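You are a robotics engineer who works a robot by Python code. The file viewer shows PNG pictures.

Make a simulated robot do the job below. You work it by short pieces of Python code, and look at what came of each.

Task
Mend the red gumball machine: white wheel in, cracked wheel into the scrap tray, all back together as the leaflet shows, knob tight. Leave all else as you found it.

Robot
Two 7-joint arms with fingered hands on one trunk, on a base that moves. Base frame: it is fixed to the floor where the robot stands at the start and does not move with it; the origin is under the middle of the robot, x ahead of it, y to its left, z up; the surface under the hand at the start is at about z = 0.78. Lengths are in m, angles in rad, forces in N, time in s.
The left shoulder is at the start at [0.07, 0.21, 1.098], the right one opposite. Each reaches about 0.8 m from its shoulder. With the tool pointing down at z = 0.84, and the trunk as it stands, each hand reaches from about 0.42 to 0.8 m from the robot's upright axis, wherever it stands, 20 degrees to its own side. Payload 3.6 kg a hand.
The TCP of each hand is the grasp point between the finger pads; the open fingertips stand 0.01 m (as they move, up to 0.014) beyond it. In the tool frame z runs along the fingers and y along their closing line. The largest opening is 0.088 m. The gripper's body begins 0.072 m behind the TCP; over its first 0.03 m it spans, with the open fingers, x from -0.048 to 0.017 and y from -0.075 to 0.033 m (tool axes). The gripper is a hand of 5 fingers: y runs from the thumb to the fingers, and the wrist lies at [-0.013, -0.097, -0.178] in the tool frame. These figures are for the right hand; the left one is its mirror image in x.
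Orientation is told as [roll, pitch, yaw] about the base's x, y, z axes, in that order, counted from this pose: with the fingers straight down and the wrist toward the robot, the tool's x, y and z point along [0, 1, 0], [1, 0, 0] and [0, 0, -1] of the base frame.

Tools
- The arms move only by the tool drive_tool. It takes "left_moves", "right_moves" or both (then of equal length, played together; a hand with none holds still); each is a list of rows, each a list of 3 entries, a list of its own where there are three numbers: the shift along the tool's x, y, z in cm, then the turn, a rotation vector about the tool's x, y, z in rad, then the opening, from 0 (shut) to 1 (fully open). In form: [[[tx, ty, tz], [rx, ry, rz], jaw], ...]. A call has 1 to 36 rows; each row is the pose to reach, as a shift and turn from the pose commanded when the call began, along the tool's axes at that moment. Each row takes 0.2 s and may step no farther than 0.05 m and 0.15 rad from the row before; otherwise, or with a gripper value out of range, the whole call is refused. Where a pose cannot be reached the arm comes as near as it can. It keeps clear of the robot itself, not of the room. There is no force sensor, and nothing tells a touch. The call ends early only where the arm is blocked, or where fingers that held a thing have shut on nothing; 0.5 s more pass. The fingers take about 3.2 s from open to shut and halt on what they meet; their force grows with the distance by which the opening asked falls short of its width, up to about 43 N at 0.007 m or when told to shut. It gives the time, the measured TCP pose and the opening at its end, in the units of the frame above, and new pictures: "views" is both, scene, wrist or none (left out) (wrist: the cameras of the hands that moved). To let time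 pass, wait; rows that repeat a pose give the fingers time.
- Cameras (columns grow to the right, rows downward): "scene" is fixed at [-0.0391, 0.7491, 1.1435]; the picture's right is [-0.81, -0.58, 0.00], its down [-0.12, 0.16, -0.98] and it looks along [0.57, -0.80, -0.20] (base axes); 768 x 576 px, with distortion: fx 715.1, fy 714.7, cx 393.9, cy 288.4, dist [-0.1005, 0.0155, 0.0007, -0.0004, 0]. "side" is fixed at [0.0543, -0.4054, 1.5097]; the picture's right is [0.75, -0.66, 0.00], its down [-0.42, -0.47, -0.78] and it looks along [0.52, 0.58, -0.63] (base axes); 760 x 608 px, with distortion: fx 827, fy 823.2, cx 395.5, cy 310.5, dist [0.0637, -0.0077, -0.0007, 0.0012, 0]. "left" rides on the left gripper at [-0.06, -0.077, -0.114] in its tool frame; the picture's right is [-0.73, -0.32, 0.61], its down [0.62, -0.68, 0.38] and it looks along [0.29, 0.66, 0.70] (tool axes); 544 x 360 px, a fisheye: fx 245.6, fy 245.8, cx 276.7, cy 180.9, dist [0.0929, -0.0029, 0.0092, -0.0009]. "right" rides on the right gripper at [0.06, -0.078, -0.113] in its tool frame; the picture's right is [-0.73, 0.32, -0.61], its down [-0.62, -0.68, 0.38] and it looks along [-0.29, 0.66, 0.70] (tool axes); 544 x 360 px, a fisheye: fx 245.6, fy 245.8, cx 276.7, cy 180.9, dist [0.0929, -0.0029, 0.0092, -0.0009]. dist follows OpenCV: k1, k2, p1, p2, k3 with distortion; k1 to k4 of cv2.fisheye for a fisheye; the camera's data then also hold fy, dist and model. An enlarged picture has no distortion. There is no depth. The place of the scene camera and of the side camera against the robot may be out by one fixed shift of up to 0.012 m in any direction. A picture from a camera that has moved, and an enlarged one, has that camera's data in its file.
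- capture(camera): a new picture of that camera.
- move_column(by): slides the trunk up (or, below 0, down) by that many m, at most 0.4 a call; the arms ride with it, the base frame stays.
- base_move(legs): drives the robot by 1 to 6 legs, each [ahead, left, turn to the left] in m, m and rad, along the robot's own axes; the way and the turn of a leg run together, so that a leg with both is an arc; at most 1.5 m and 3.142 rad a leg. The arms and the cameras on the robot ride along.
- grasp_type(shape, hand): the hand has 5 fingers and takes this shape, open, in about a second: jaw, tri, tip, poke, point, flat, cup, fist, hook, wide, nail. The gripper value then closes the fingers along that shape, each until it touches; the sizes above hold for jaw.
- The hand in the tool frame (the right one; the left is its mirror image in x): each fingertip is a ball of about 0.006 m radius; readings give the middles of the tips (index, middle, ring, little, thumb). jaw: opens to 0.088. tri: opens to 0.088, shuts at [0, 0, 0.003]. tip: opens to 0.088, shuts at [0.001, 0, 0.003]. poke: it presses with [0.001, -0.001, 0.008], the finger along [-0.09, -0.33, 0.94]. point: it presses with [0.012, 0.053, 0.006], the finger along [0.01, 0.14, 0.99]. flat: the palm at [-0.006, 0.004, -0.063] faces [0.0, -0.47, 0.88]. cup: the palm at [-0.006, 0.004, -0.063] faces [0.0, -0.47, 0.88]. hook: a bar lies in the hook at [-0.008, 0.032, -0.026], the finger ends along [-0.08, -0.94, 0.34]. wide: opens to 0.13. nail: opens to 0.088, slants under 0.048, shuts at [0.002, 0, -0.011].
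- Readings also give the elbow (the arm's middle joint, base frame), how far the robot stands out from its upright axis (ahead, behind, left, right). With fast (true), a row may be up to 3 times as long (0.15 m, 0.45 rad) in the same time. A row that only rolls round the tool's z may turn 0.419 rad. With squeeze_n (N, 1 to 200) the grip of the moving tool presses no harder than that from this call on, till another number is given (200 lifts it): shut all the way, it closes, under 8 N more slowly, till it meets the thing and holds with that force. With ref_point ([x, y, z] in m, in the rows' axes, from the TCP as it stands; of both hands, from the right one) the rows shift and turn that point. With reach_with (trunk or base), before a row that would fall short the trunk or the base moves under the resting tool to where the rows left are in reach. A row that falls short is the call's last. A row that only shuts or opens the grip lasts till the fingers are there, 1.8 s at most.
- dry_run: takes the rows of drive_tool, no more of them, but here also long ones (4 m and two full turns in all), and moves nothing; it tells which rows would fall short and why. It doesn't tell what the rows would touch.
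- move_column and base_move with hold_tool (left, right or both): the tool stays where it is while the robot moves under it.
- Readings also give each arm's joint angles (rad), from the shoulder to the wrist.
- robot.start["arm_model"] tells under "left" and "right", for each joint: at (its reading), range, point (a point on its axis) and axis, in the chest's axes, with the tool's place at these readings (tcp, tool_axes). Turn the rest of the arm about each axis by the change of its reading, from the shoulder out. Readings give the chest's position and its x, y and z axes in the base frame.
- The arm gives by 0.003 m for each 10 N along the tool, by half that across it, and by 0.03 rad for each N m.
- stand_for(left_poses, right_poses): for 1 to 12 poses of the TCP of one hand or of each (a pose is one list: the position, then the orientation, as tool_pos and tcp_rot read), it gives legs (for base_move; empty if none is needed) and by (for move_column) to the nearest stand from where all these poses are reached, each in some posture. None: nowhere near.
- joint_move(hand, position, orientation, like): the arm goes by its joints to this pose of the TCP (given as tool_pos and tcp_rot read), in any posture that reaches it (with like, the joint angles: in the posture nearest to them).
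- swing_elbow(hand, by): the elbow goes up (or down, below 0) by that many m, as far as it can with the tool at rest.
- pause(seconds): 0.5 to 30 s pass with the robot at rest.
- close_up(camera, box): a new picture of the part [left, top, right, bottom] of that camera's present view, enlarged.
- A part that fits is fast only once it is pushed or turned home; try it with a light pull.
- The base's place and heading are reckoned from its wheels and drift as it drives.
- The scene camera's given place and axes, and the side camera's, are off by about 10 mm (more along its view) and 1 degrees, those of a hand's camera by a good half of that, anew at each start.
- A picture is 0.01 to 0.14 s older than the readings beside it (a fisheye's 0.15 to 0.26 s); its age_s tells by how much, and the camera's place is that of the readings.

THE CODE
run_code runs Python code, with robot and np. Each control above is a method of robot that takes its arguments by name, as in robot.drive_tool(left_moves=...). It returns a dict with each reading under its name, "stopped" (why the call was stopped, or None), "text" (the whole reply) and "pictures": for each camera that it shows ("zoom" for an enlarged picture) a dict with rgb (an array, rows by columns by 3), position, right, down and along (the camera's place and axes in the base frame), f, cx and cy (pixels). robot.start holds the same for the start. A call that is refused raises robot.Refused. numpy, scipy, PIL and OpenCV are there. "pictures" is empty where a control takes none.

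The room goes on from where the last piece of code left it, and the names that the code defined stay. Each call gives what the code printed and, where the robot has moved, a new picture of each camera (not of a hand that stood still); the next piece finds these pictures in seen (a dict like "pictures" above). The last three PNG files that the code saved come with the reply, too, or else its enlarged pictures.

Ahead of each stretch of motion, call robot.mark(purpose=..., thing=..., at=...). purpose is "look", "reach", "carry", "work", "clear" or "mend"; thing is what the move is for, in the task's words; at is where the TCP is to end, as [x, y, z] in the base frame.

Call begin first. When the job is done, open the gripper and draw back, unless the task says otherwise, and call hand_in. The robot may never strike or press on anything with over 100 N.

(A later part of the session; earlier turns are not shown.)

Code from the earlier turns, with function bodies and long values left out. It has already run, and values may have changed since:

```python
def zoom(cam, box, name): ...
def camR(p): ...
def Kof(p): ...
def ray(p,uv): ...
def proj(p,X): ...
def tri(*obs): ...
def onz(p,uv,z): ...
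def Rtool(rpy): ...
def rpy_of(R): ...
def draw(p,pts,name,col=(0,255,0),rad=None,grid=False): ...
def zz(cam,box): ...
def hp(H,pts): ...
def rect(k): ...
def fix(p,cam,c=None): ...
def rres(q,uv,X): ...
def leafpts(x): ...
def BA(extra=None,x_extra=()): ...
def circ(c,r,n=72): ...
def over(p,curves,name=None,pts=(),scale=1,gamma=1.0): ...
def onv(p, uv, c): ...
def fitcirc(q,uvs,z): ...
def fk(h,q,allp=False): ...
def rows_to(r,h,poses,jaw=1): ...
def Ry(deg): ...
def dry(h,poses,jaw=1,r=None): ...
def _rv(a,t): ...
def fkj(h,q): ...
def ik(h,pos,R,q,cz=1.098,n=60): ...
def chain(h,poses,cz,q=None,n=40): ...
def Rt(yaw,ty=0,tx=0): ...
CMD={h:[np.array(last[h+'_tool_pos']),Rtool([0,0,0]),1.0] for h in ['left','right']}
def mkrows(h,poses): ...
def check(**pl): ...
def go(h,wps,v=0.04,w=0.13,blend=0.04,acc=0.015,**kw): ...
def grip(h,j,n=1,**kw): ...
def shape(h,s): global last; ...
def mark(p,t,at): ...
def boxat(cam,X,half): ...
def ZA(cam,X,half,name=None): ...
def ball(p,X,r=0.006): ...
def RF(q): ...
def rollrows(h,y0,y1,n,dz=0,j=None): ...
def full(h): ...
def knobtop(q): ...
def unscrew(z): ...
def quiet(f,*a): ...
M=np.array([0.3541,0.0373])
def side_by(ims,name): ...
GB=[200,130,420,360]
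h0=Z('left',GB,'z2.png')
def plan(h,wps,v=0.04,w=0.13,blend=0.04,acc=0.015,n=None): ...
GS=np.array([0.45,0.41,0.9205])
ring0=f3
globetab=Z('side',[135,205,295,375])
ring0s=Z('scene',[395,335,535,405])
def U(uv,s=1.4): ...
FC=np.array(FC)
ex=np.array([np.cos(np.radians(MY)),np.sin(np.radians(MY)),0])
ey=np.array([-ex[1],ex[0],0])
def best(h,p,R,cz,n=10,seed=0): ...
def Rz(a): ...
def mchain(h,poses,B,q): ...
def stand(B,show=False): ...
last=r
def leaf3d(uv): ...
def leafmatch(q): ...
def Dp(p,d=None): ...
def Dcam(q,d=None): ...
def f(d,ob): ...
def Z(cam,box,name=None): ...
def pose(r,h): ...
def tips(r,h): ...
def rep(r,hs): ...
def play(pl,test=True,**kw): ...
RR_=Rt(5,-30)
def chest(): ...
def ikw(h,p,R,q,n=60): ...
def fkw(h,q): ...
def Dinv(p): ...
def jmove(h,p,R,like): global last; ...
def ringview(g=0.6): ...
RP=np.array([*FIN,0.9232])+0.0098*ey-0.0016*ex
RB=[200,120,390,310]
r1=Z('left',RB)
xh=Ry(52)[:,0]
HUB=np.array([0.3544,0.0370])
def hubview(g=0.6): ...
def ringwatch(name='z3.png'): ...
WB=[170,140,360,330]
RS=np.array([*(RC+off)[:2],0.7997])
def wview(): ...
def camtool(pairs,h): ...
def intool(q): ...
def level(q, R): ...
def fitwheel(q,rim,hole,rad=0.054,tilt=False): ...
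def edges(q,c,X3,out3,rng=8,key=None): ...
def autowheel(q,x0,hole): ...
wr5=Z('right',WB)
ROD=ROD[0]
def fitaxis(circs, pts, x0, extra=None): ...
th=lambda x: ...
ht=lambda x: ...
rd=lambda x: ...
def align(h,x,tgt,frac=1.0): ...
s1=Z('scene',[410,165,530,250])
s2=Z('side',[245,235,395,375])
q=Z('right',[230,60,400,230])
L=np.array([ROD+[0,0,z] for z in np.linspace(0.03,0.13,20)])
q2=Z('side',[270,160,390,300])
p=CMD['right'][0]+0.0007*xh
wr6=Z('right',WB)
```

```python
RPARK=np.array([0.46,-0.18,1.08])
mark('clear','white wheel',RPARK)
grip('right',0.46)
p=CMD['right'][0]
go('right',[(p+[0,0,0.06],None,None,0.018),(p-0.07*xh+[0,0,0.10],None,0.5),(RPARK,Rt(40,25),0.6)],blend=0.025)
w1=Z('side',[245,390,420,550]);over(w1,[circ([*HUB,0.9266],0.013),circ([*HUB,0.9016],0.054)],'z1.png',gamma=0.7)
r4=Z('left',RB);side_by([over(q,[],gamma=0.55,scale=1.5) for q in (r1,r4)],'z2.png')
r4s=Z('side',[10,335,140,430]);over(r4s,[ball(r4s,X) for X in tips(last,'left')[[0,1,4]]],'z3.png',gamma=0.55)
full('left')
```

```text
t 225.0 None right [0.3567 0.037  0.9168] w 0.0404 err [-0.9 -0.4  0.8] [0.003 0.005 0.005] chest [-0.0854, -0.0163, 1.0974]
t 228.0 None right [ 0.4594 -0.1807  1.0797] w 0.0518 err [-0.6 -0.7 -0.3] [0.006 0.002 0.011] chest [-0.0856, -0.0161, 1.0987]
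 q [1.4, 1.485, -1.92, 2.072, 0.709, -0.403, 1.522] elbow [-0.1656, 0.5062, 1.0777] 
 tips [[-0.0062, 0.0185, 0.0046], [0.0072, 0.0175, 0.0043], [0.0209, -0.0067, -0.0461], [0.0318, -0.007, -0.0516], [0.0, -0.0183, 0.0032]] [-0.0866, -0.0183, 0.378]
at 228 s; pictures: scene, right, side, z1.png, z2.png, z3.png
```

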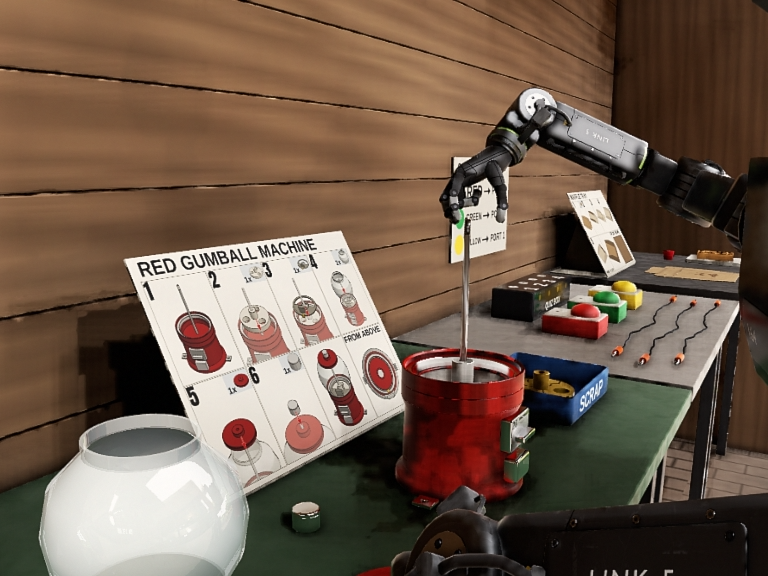

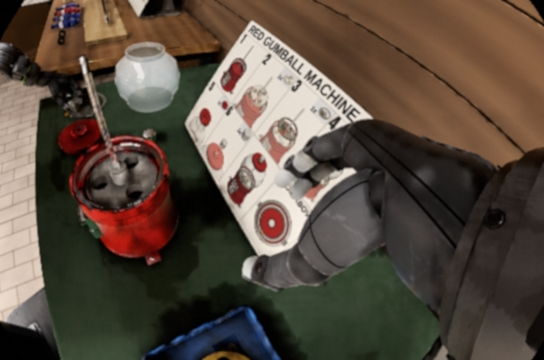

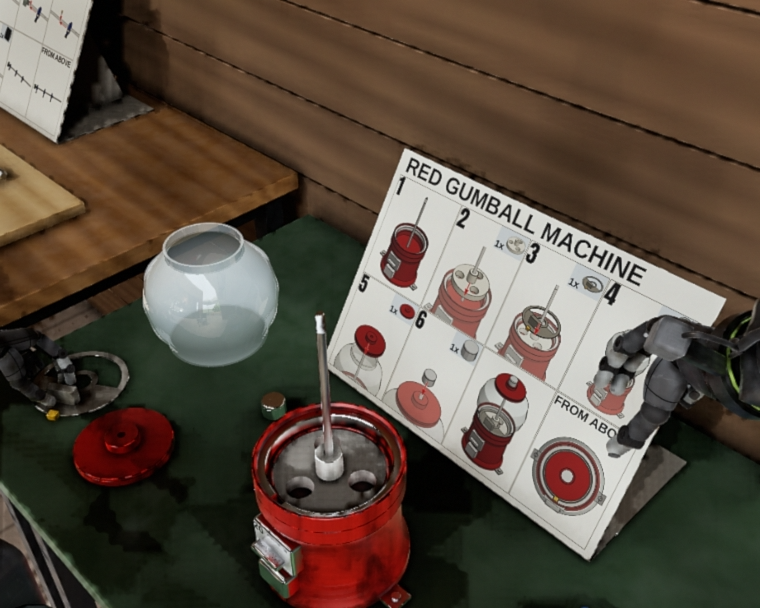

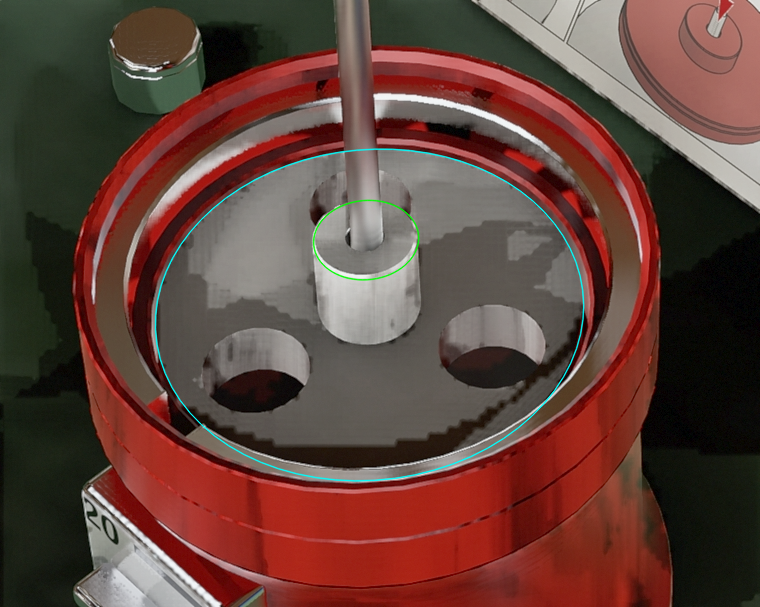

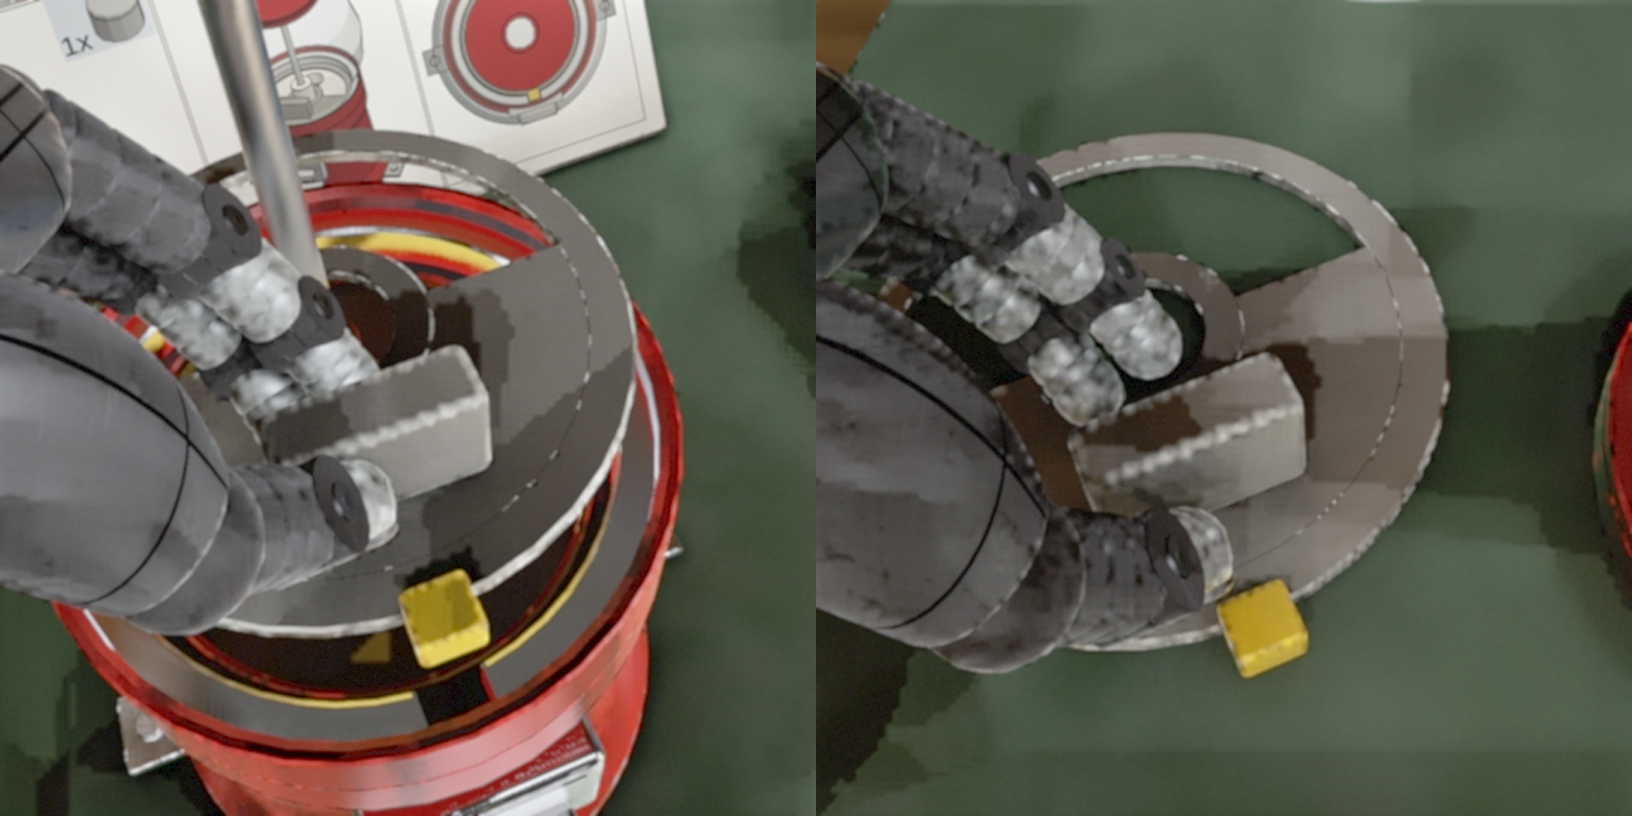

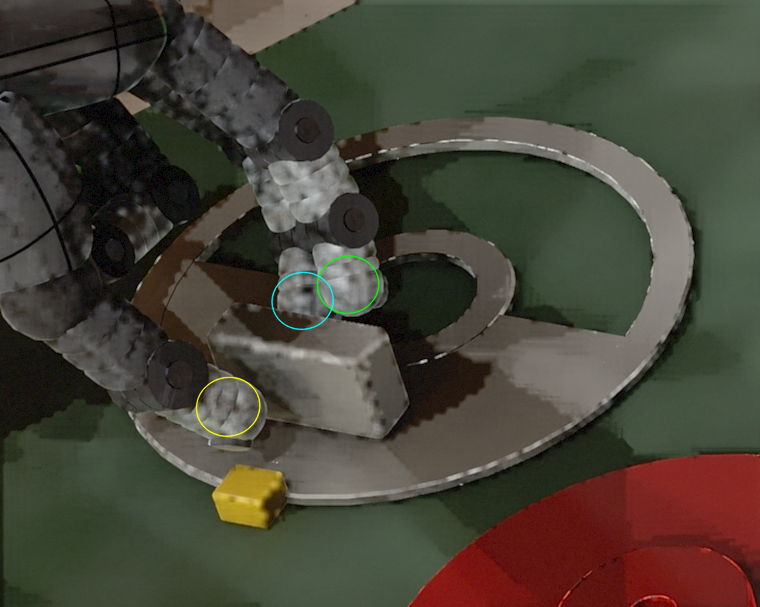

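```python
mark('reach','ring',RS)
grip('left',0.0,squeeze_n=11);full('left')
r5=Z('left',RB);side_by([over(q,[],gamma=0.55) for q in (r1,r5)],'z2.png')
bias=-0.002*ex+0.003*ey
pl=plan('left',[(RS+[0,0,0.07],None,None,0.025),(RP+[-0.02,0.13,0.225],RR_,None,0.04),(RP+bias+[0,0,0.235],None,None,0.03),(RP+bias+[0,0,0.16],None,None,0.014),(RP+[0,0,0.034],None,None,0.022)],blend=[0.035,0.06,0.025,0.01],acc=0.012)
print(len(pl),check(left=pl));print(np.array([p[0] for p in pl]))
```

```text
t 230.1 None left [0.233  0.4344 0.8003] w 0.0057 err [-0.3 -0.8  0.6] [-0.001 -0.003 -0.002] chest [-0.0855, -0.0161, 1.0987]
 q [1.401, 1.489, -1.92, 2.072, 0.712, -0.403, 1.517] elbow [-0.1655, 0.5057, 1.0803] 
 tips [[-0.0067, 0.0098, 0.003], [0.0074, 0.0101, 0.0046], [0.0215, -0.006, -0.0545], [0.0309, -0.0047, -0.0587], [0.0001, -0.0089, 0.003]] [-0.0866, -0.0183, 0.378]
30 True
[[0.2332 0.4351 0.8092]
 [0.2332 0.4351 0.8301]
 [0.2337 0.4331 0.8545]
 [0.236  0.4238 0.8785]
 [0.2412 0.4028 0.9041]
 [0.2477 0.3762 0.9324]
 [0.2542 0.3496 0.9607]
 [0.2608 0.3231 0.989 ]
 [0.2673 0.2965 1.0173]
 [0.2739 0.2699 1.0456]
 [0.2804 0.2433 1.0739]
 [0.2869 0.2168 1.1022]
 [0.2935 0.1878 1.1276]
 [0.2987 0.1598 1.1425]
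 [0.3033 0.1318 1.1506]
 [0.3074 0.1028 1.1538]
 [0.3113 0.0747 1.156 ]
 [0.3139 0.0562 1.154 ]
 [0.3151 0.0478 1.1437]
 [0.3153 0.0463 1.1301]
 [0.3153 0.0463 1.1163]
 [0.3153 0.0463 1.1025]
 [0.3153 0.0463 1.0887]
 [0.3155 0.0461 1.0728]
 [0.3159 0.0456 1.0512]
 [0.3163 0.0451 1.0295]
 [0.3166 0.0447 1.0079]
 [0.317  0.0442 0.9862]
 [0.3174 0.0437 0.9665]
 [0.3176 0.0435 0.9572]]
at 230 s; pictures: scene, left, side, z2.png
```

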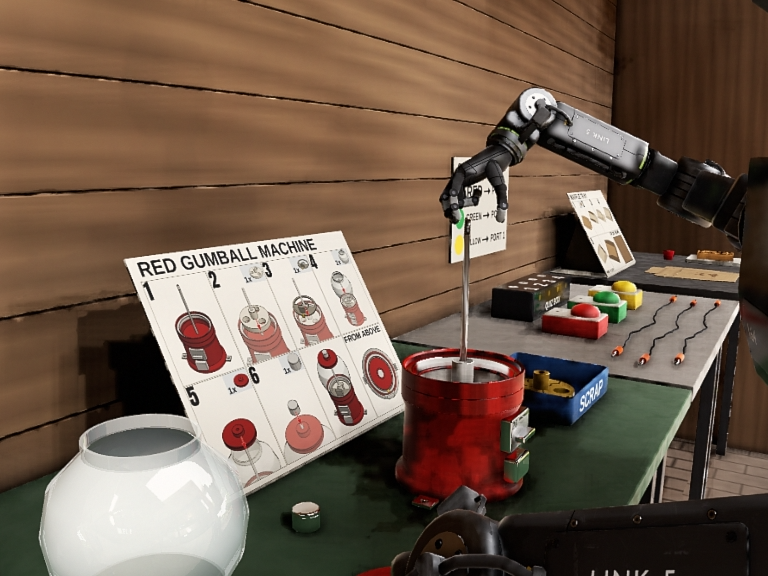

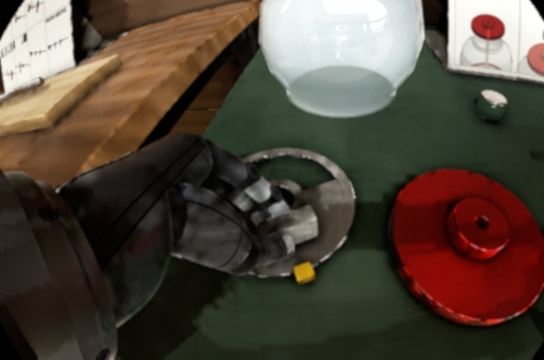

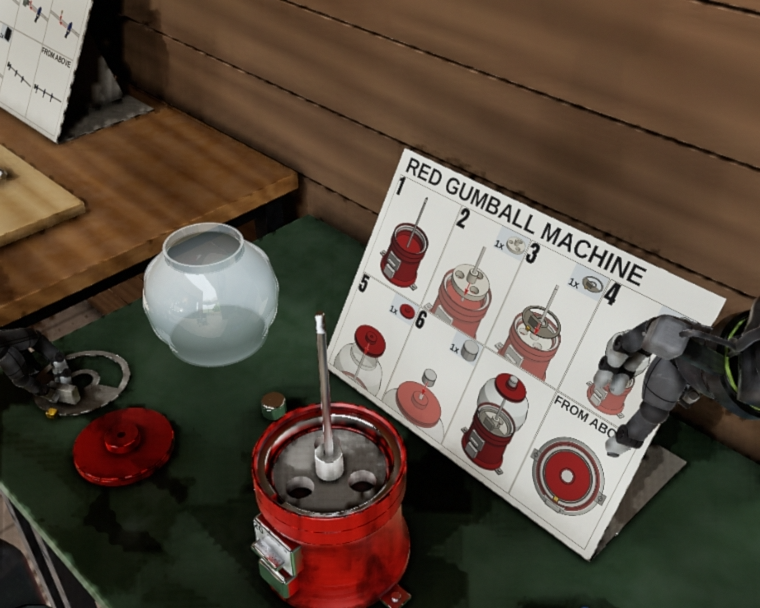

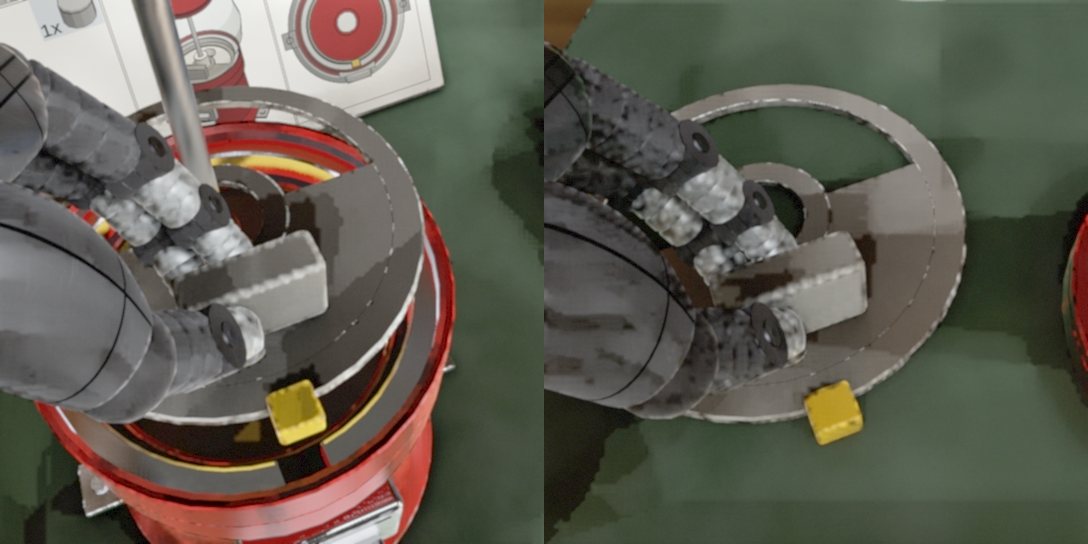

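```python
mark('carry','ring',RP)
go('left',[(RS+[0,0,0.07],None,None,0.025),(RP+[-0.02,0.13,0.222],RR_,None,0.04),(RP+bias+[0,0,0.232],None,None,0.03),(RP+bias+[0,0,0.203],None,None,0.014)],blend=[0.035,0.06,0.025],acc=0.012)
full('left')
r6=Z('left',RB);side_by([over(q,[],gamma=0.7) for q in (r5,r6)],'z2.png')
q=Z('side',[235,235,405,385]);over(q,[circ(ROD+[0,0,0.014],0.0145),circ(ROD+[0,0,0.014],0.0585)],'z1.png')
```

```text
t 235.5 None left [0.3153 0.0468 1.1262] w 0.0057 err [0.  0.4 0. ] [ 0.003  0.001 -0.001] chest [-0.0852, -0.0176, 1.0981]
 q [2.119, 0.485, -1.52, 2.051, 1.555, -1.03, 1.637] elbow [0.0831, 0.402, 1.2492] 
 tips [[-0.0067, 0.0098, 0.003], [0.0068, 0.0099, 0.0032], [0.0217, -0.0039, -0.0549], [0.0302, -0.0051, -0.0601], [-0.0002, -0.0105, 0.0023]] [-0.0866, -0.0183, 0.378]
at 235 s; pictures: scene, left, side, z2.png, z1.png
```

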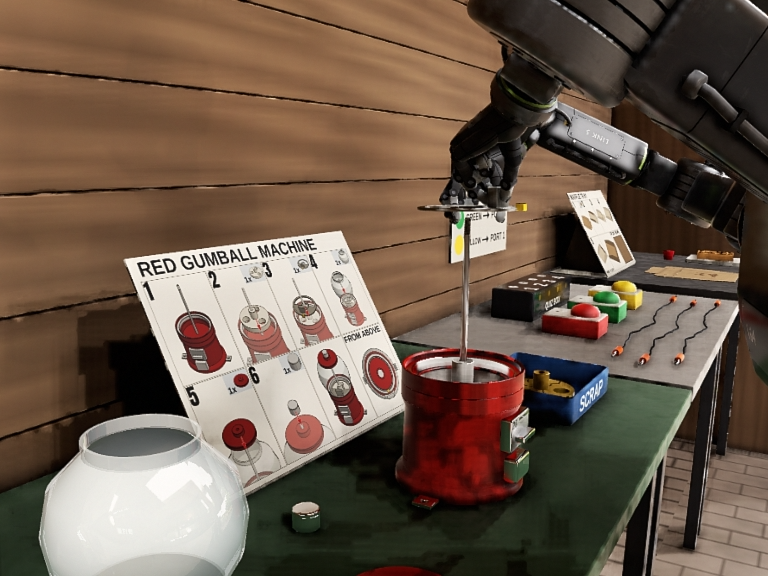

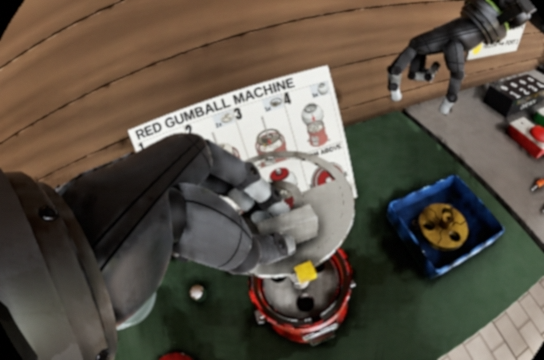

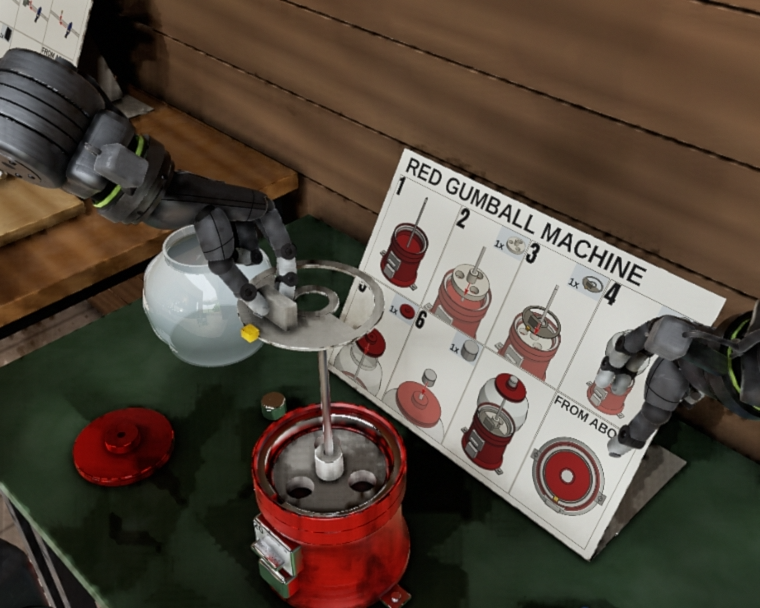

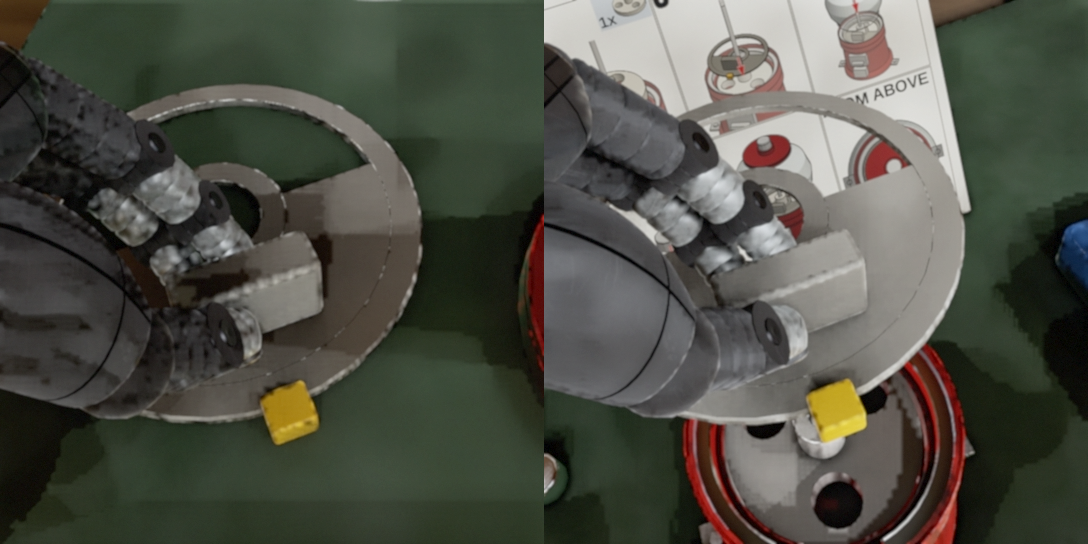

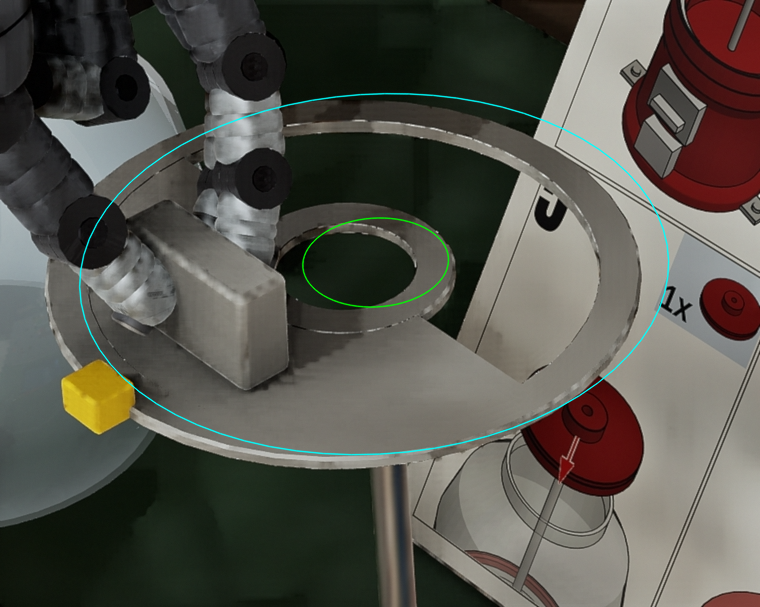

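```python
co=np.array([0.0018,-0.0014,0])
go('left',[(RP+co+0.6*bias+[0,0,0.185],None,None,0.01),(RP+co+0.5*bias+[0,0,0.14],None,None,0.018),(RP+co+[0,0,0.030],None,None,0.022)],blend=0.01,acc=0.01)
full('left')
def ringfitview():
    a=Z('side',[240,365,420,545]);b=Z('scene',[395,315,535,400]);c=Z('right',[60,100,185,225])
    over(a,[],'z1.png',gamma=0.7,scale=1.3);over(b,[],'z2.png',gamma=0.6,scale=1.3);over(c,[],'z3.png',gamma=0.6,scale=1.3);return a,b,c
va=ringfitview()
```

```text
t 238.1 None left [0.3199 0.0418 0.9528] w 0.0054 err [ 0.5 -0.3 -0.4] [ 0.003  0.001 -0.001] chest [-0.085, -0.0175, 1.0991]
 q [1.798, 0.449, -1.775, 2.218, 0.916, -0.93, 1.962] elbow [0.1223, 0.406, 1.157] 
 tips [[-0.0067, 0.0098, 0.003], [0.0068, 0.0099, 0.0032], [0.0217, -0.0039, -0.0549], [0.0302, -0.0051, -0.0601], [-0.0002, -0.0105, 0.0023]] [-0.0866, -0.0183, 0.378]
at 238 s; pictures: scene, left, side, z1.png, z2.png, z3.png
```

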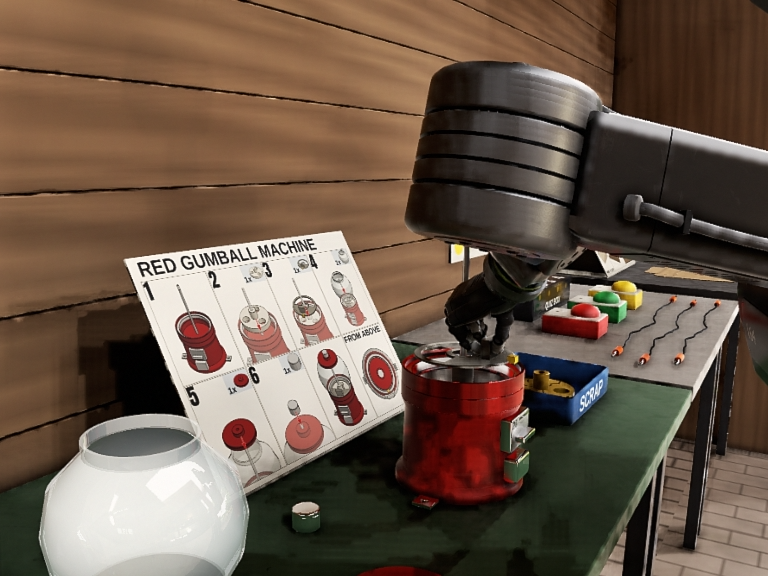

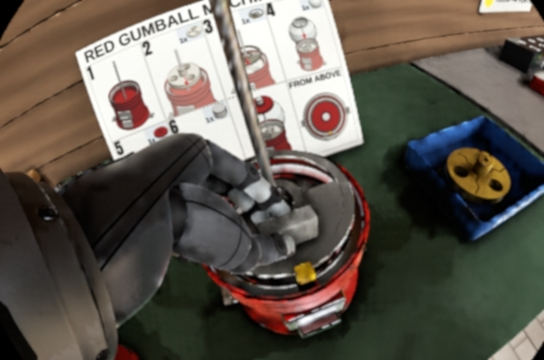

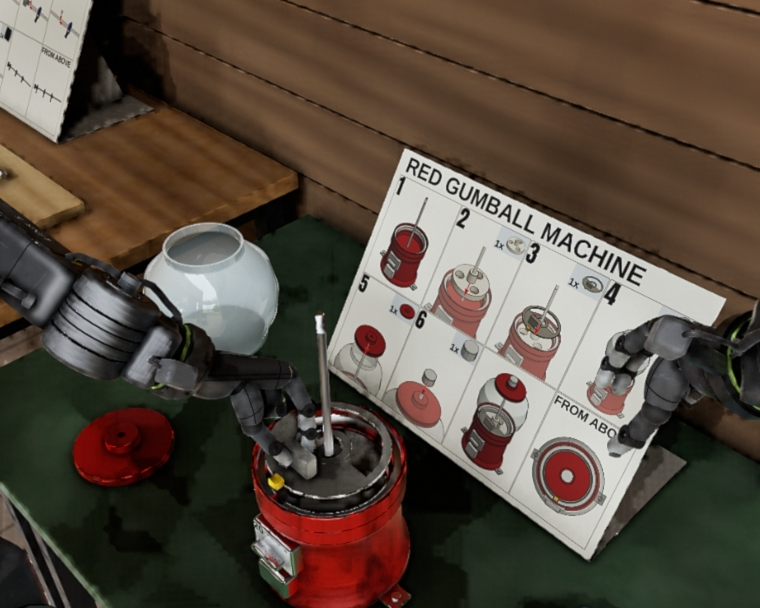

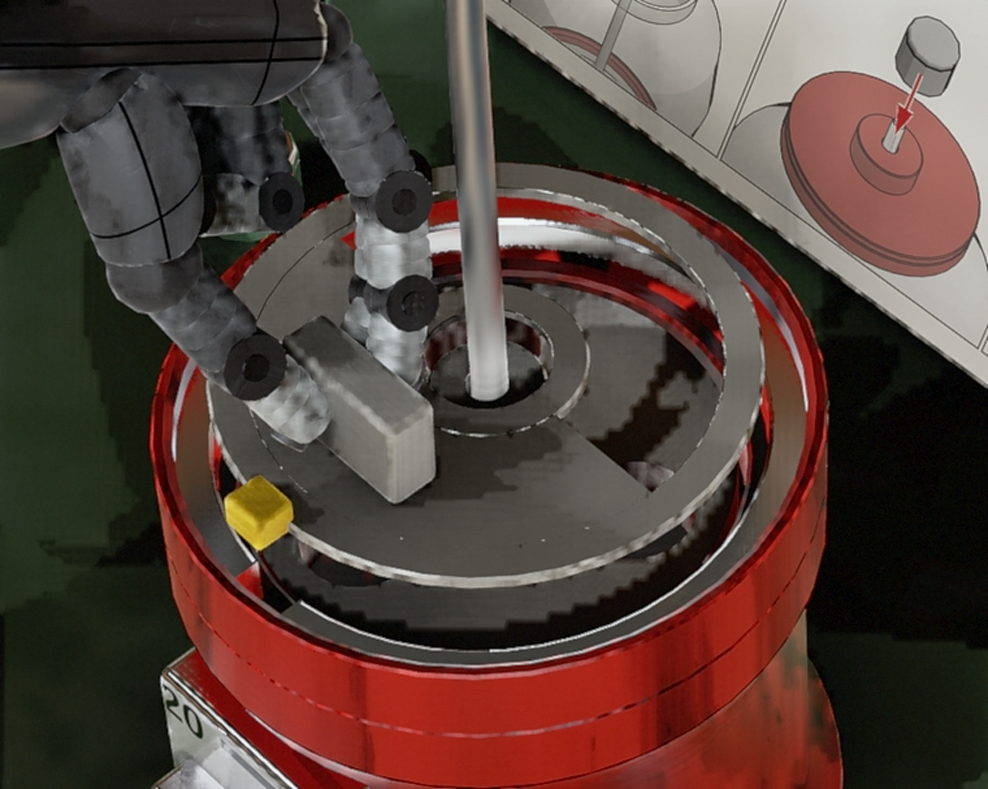

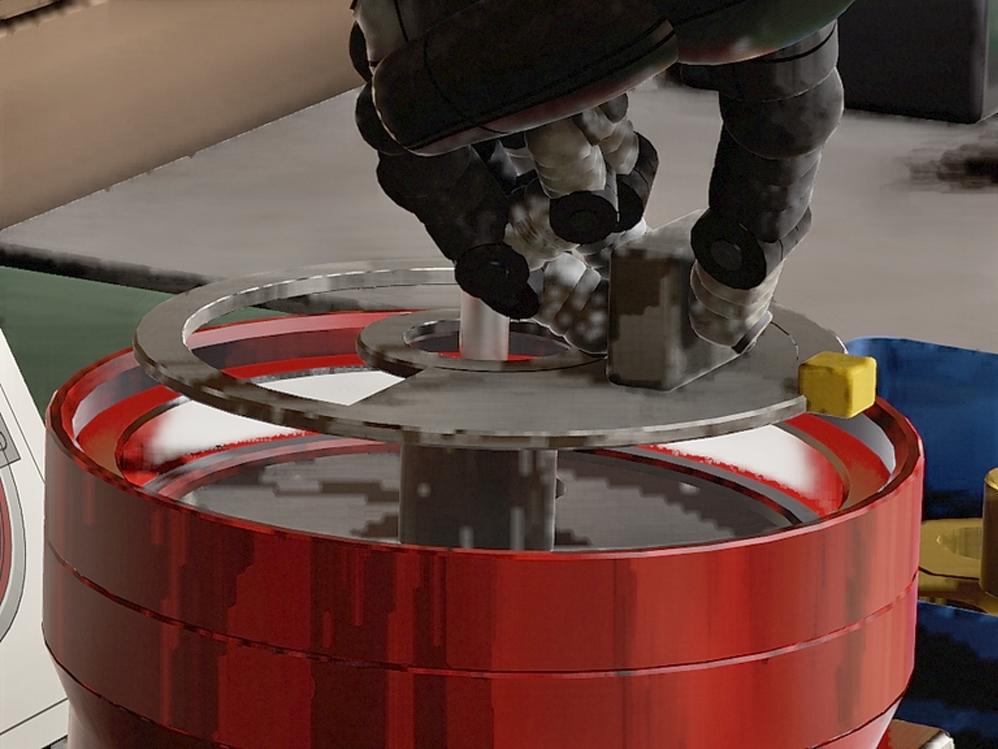

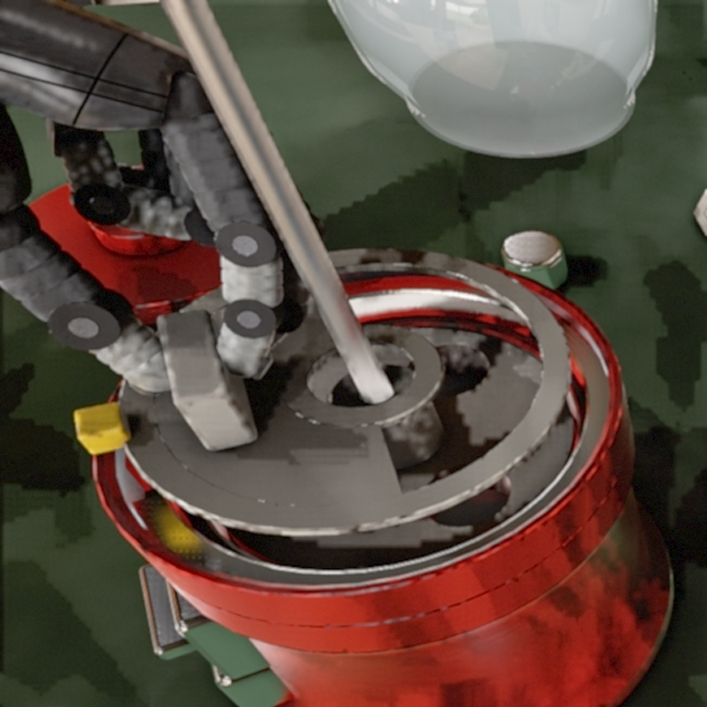

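```python
u13=lambda L:[U(p,1.3) for p in L]
rd=lambda x:x[5]
x,a_,b_=fitaxis([(va[0],u13([(520,164),(640,190),(730,265),(763,360),(735,460),(640,540),(490,578),(350,553),(235,470),(207,390),(250,275),(320,208)]),0,rd),
 (va[1],u13([(135,335),(180,293),(290,268),(400,259),(170,372),(300,415),(500,436),(700,422),(790,400),(835,335),(790,305)]),0,rd),
 (va[0],u13([(589,355),(560,412),(480,435),(520,286)]),0,0.0218),(va[1],u13([(358,340),(410,311),(400,367)]),0,0.0218)],[],[0.354,0.037,0.935,0,0,0.0585])
print(x,a_,b_,'offset mm',(x[:2]-HUB)*1000,'tilt',np.degrees(x[3:5]))
K=tri((va[0],U((259,497),1.3)),(va[1],U((838,358),1.3)));print(K,'key angle',np.degrees(np.arctan2(x[1]-K[0][1],x[0]-K[0][0])),np.linalg.norm(K[0][:2]-x[:2]))
n1,n2=onz(w1,(165,392),0.915),onz(w1,(204,424),0.915);print('notch',n1,n2,np.degrees(np.arctan2(*(HUB-(n1+n2)[:2]/2)[::-1])),np.linalg.norm(n1-n2))
print('hub now',fitcirc(w1,[(315,240),(366,276),(417,238),(335,208),(398,208)],0.9266))
rfit=x
```

```text
[ 0.3542  0.0363  0.9362  0.0177 -0.0078  0.0589] 0.0009 0.0004 offset mm [-0.1983 -0.6931] tilt [ 1.0113 -0.4472]
(array([0.2928, 0.0323, 0.9428]), [0.0001, 0.0001]) key angle 3.735190058849941 0.061565153012417835
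notch [0.2941 0.0389 0.915 ] [0.2956 0.0249 0.915 ] 4.916835939515861 0.014060610423415934
hub now (array([0.3547, 0.0375, 0.0126]), np.float64(0.00023421831716413134))
at 238 s; pictures: none, as the robot has not moved
```

```python
tg=np.array([0.3546,0.0372,0.932])
p,R=align('left',rfit,tg,0.8);Q=Rz(np.radians(1.2));p=tg+Q@(p-tg);R=Q@R
mark('carry','ring',p+[0,0,-0.026])
go('left',[(p,R,None,0.004),(p+[0,0,-0.026],None,None,0.006)],blend=0.002,acc=0.006)
full('left')
va=ringfitview();over(va[0],[circ([0.3545,0.037,0.9063],0.0509),circ([0.3545,0.037,0.9063],0.0218),FC[[0,1,2,3,0]]],'z1.png',gamma=0.6,scale=1.3)
```

```text
t 239.6 None left [0.3202 0.0427 0.9228] w 0.0054 err [0.8 0.3 0.3] [-0.001  0.001 -0.003] chest [-0.0842, -0.0181, 1.0975]
 q [1.723, 0.442, -1.819, 2.227, 0.763, -0.942, 2.039] elbow [0.1278, 0.4081, 1.1342] 
 tips [[-0.0067, 0.0098, 0.003], [0.0068, 0.0099, 0.0032], [0.0217, -0.0039, -0.0549], [0.0302, -0.0051, -0.0601], [-0.0002, -0.0105, 0.0023]] [-0.0866, -0.0183, 0.378]
at 240 s; pictures: scene, left, side, z2.png, z3.png, z1.png
```

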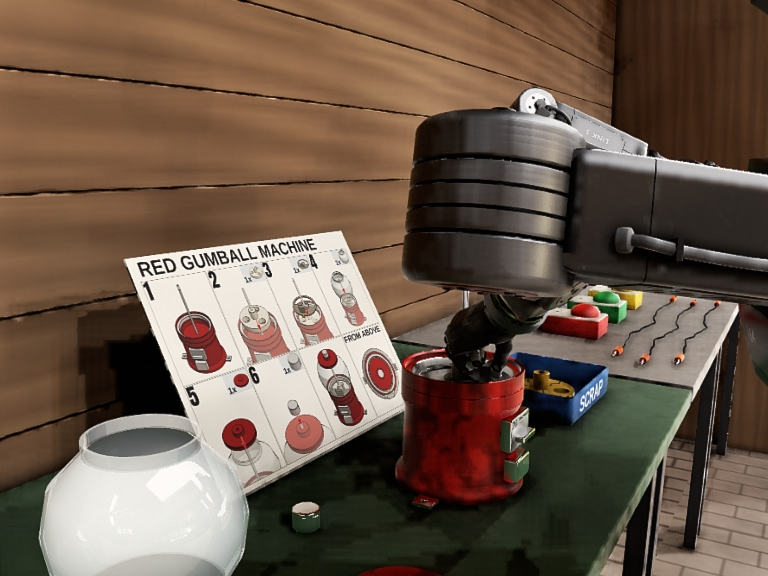

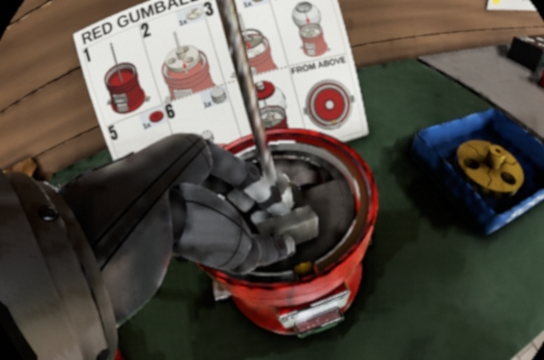

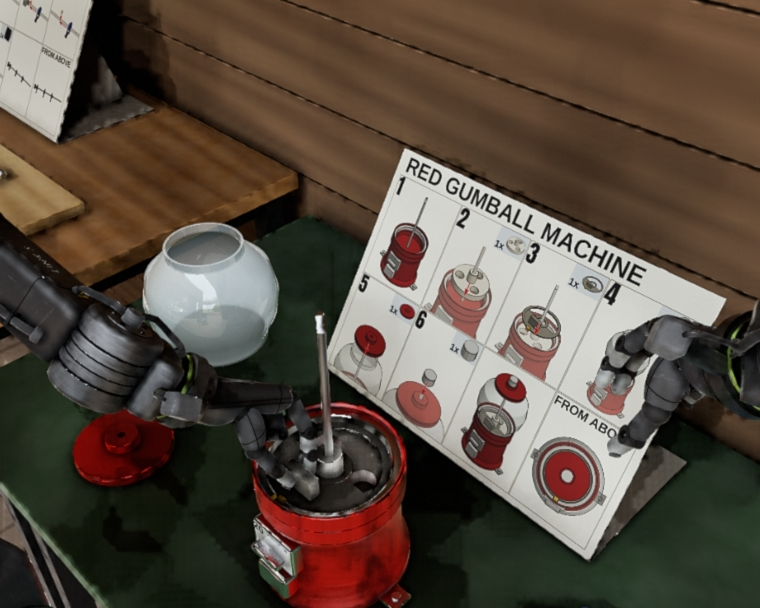

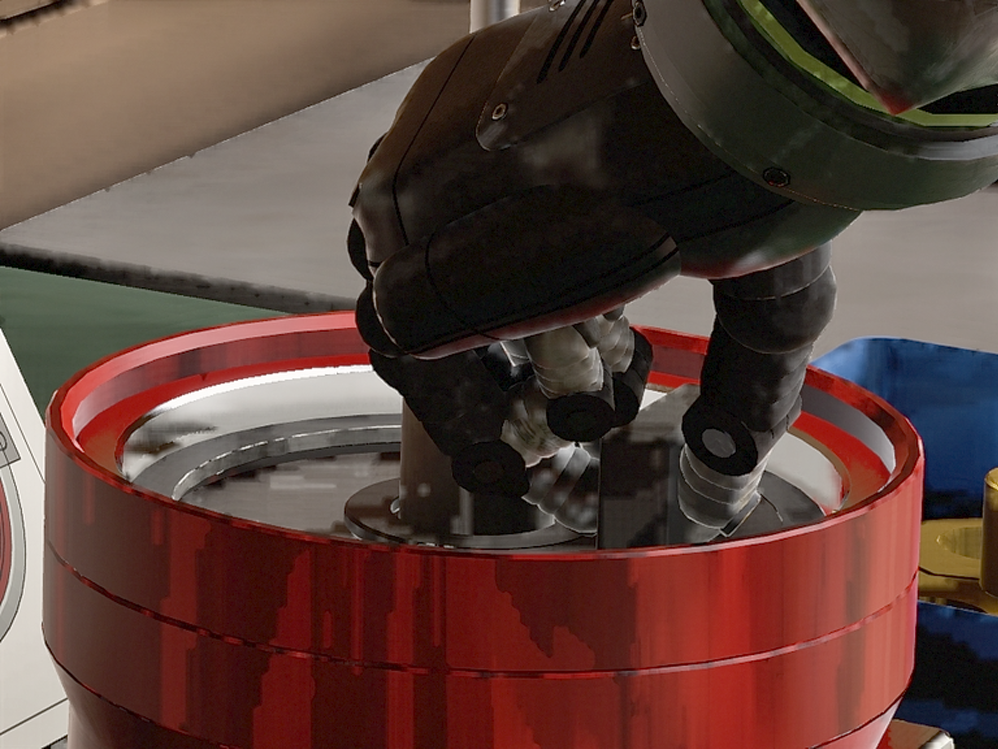

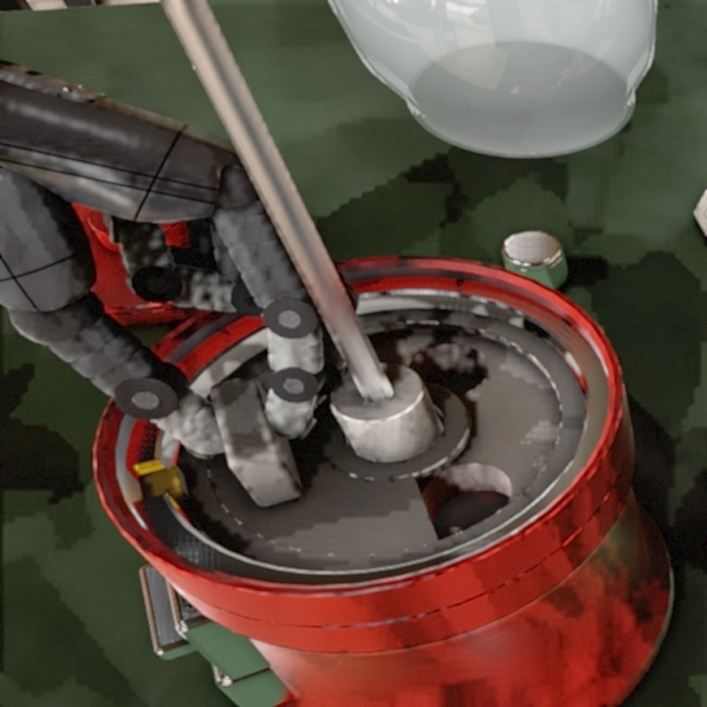

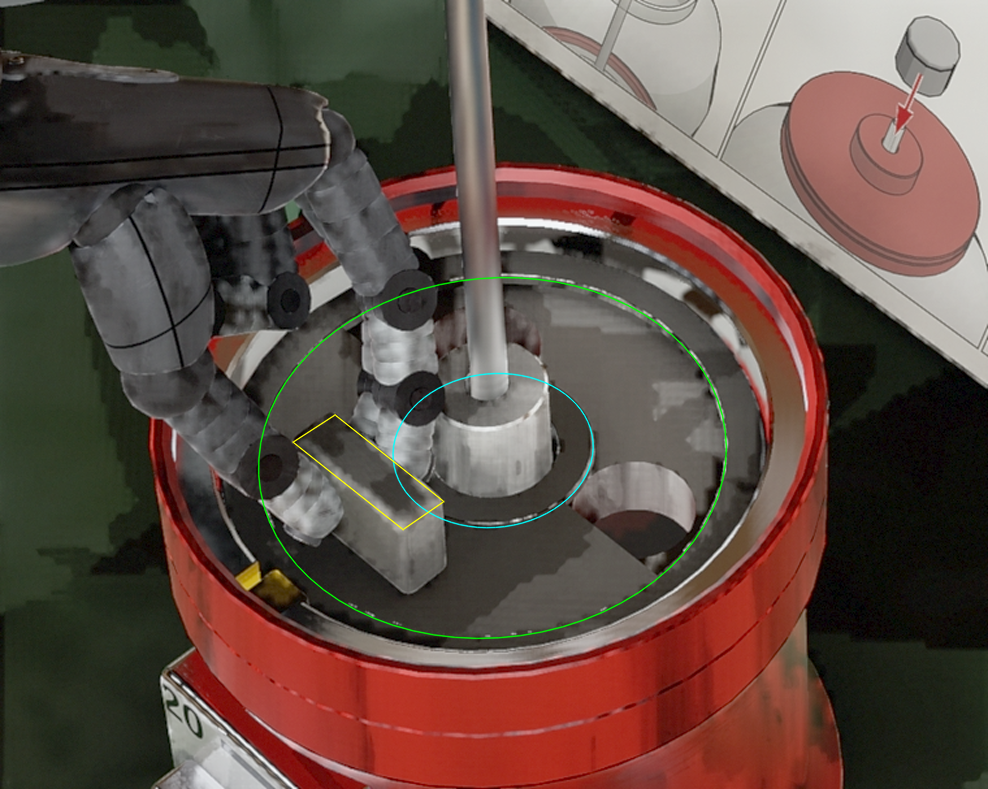

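```python
p=CMD['left'][0]
mark('clear','ring',p+[0,0,0.06])
grip('left',0.175);full('left')
GP=np.array([*M,1.056])
for ya,yb in [(-20,-45),(0,-30),(10,-20)]:
    print(ya,yb,check(left=[(p+[0,0.02,0.06],RR_,0.2),(np.array([0.38,0.25,1.03]),Ry(0),1),(GS+[0,0,0.07],Ry(ya),1),(GS,Ry(ya),1),(np.array([0.45,0.41,1.06]),Ry(ya),1),(np.array([0.375,0.2,1.262]),Ry((ya+yb)/2),1),(GP+[0,0,0.215],Ry(yb),1),(GP,Ry(yb),1)]))
print('globe centre',fitcirc(globetab,[(0,0),(1,1),(2,0)],0.93) if False else '')
g3=Z('side',[135,205,295,375]);over(g3,[circ([0.4524,0.4141,0.9295],0.0497),circ([0.4524,0.4141,0.78],0.067)],'z1.png')
```

```text
t 240.8 None left [0.3199 0.0427 0.9224] w 0.0135 err [ 0.5  0.3 -0.1] [-0.     0.001  0.001] chest [-0.0844, -0.018, 1.0975]
 q [1.721, 0.442, -1.819, 2.229, 0.761, -0.944, 2.04] elbow [0.1269, 0.4071, 1.1352] 
 tips [[-0.007, 0.0137, 0.0032], [0.0061, 0.0153, 0.004], [0.0217, -0.0039, -0.0549], [0.0302, -0.0051, -0.0601], [0.0016, -0.015, 0.0027]] [-0.0866, -0.0183, 0.378]
-20 -45 True
0 -30 True
10 -20 True
globe centre
at 241 s; pictures: scene, left, side, z1.png
```

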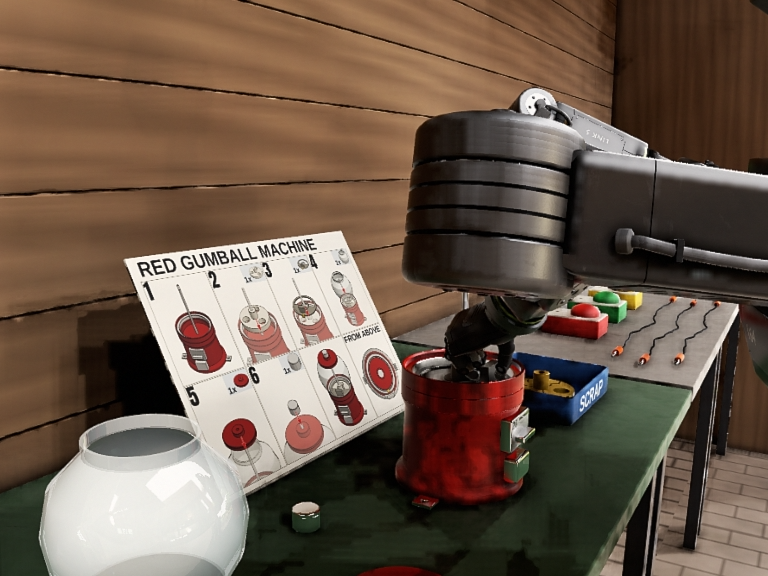

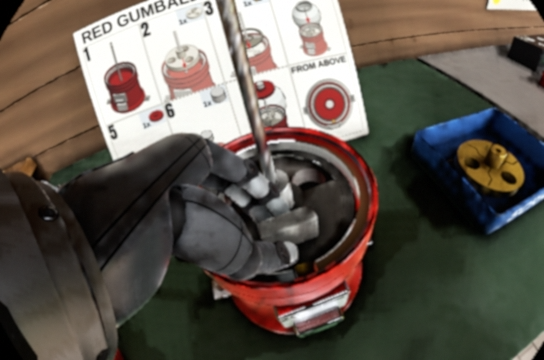

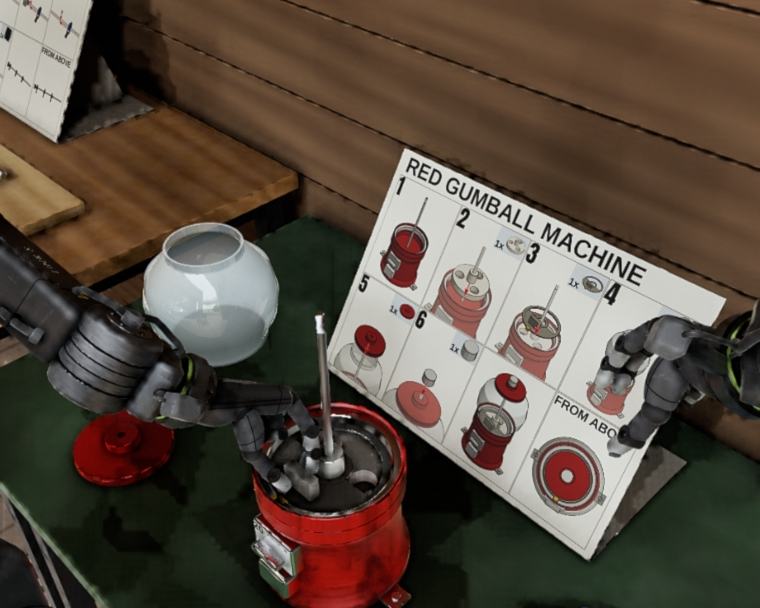

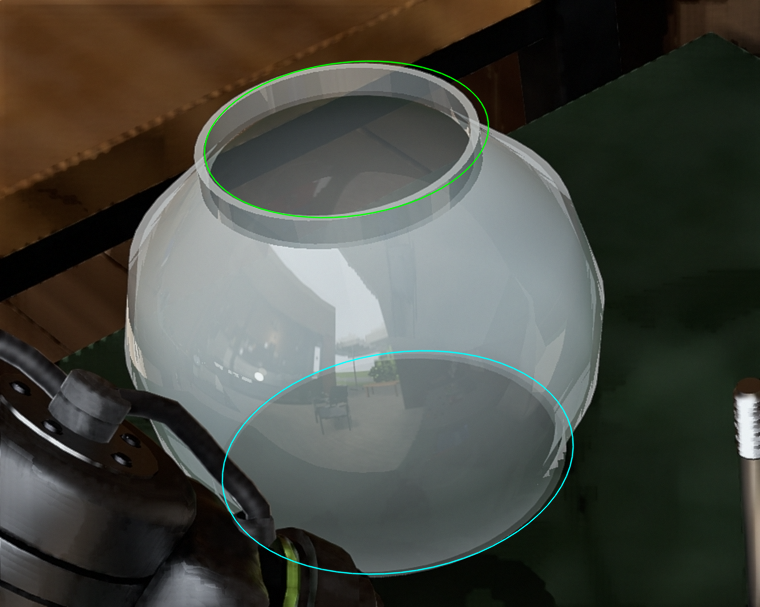

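```python
mark('reach','globe',GS)
go('left',[(p-0.002*ex+[0,0,0.022],None,None,0.008),(p-0.008*ex+0.02*ey+[0,0,0.07],None,None,0.02),([0.37,0.2,1.03],Rt(-5,-12),0.55),(GS+[0,0,0.09],Ry(-20),0.9),(GS+[0,0,0.04],None,1.0,0.02)],blend=[0.008,0.025,0.06,0.025])
shape('left','wide');full('left')
h4=Z('left',GB)
side_by([over(q,[],scale=1.6) for q in (h0,h4)],'z1.png')
ring1=Z('side',[245,400,420,560]);side_by([over(q,[],gamma=0.5) for q in (ring0,ring1)],'z2.png')
ring1s=Z('scene',[395,335,535,405]);side_by([over(q,[],gamma=0.5) for q in (ring0s,ring1s)],'z3.png')
```

```text
t 245.3 None left [0.4483 0.4099 0.9577] w 0.086 err [-1.7 -0.1 -2.8] [-0.002  0.002  0.   ] chest [-0.0846, -0.0176, 1.0967]
t 246.2 None left [0.4485 0.4097 0.958 ] w 0.129 err [-1.5 -0.3 -2.5] [-0.002  0.002  0.   ] chest [-0.0845, -0.0177, 1.0967]
 q [1.728, 0.714, -1.71, 1.22, 1.861, -0.948, -0.278] elbow [0.0657, 0.4631, 1.1345] 
 tips [[-0.0051, 0.0711, -0.0123], [0.009, 0.0703, -0.0116], [0.0237, 0.0646, -0.0084], [0.039, 0.057, -0.024], [-0.0002, -0.0694, -0.0115]] [-0.0866, -0.0183, 0.378]
at 246 s; pictures: scene, left, side, z1.png, z2.png, z3.png
```

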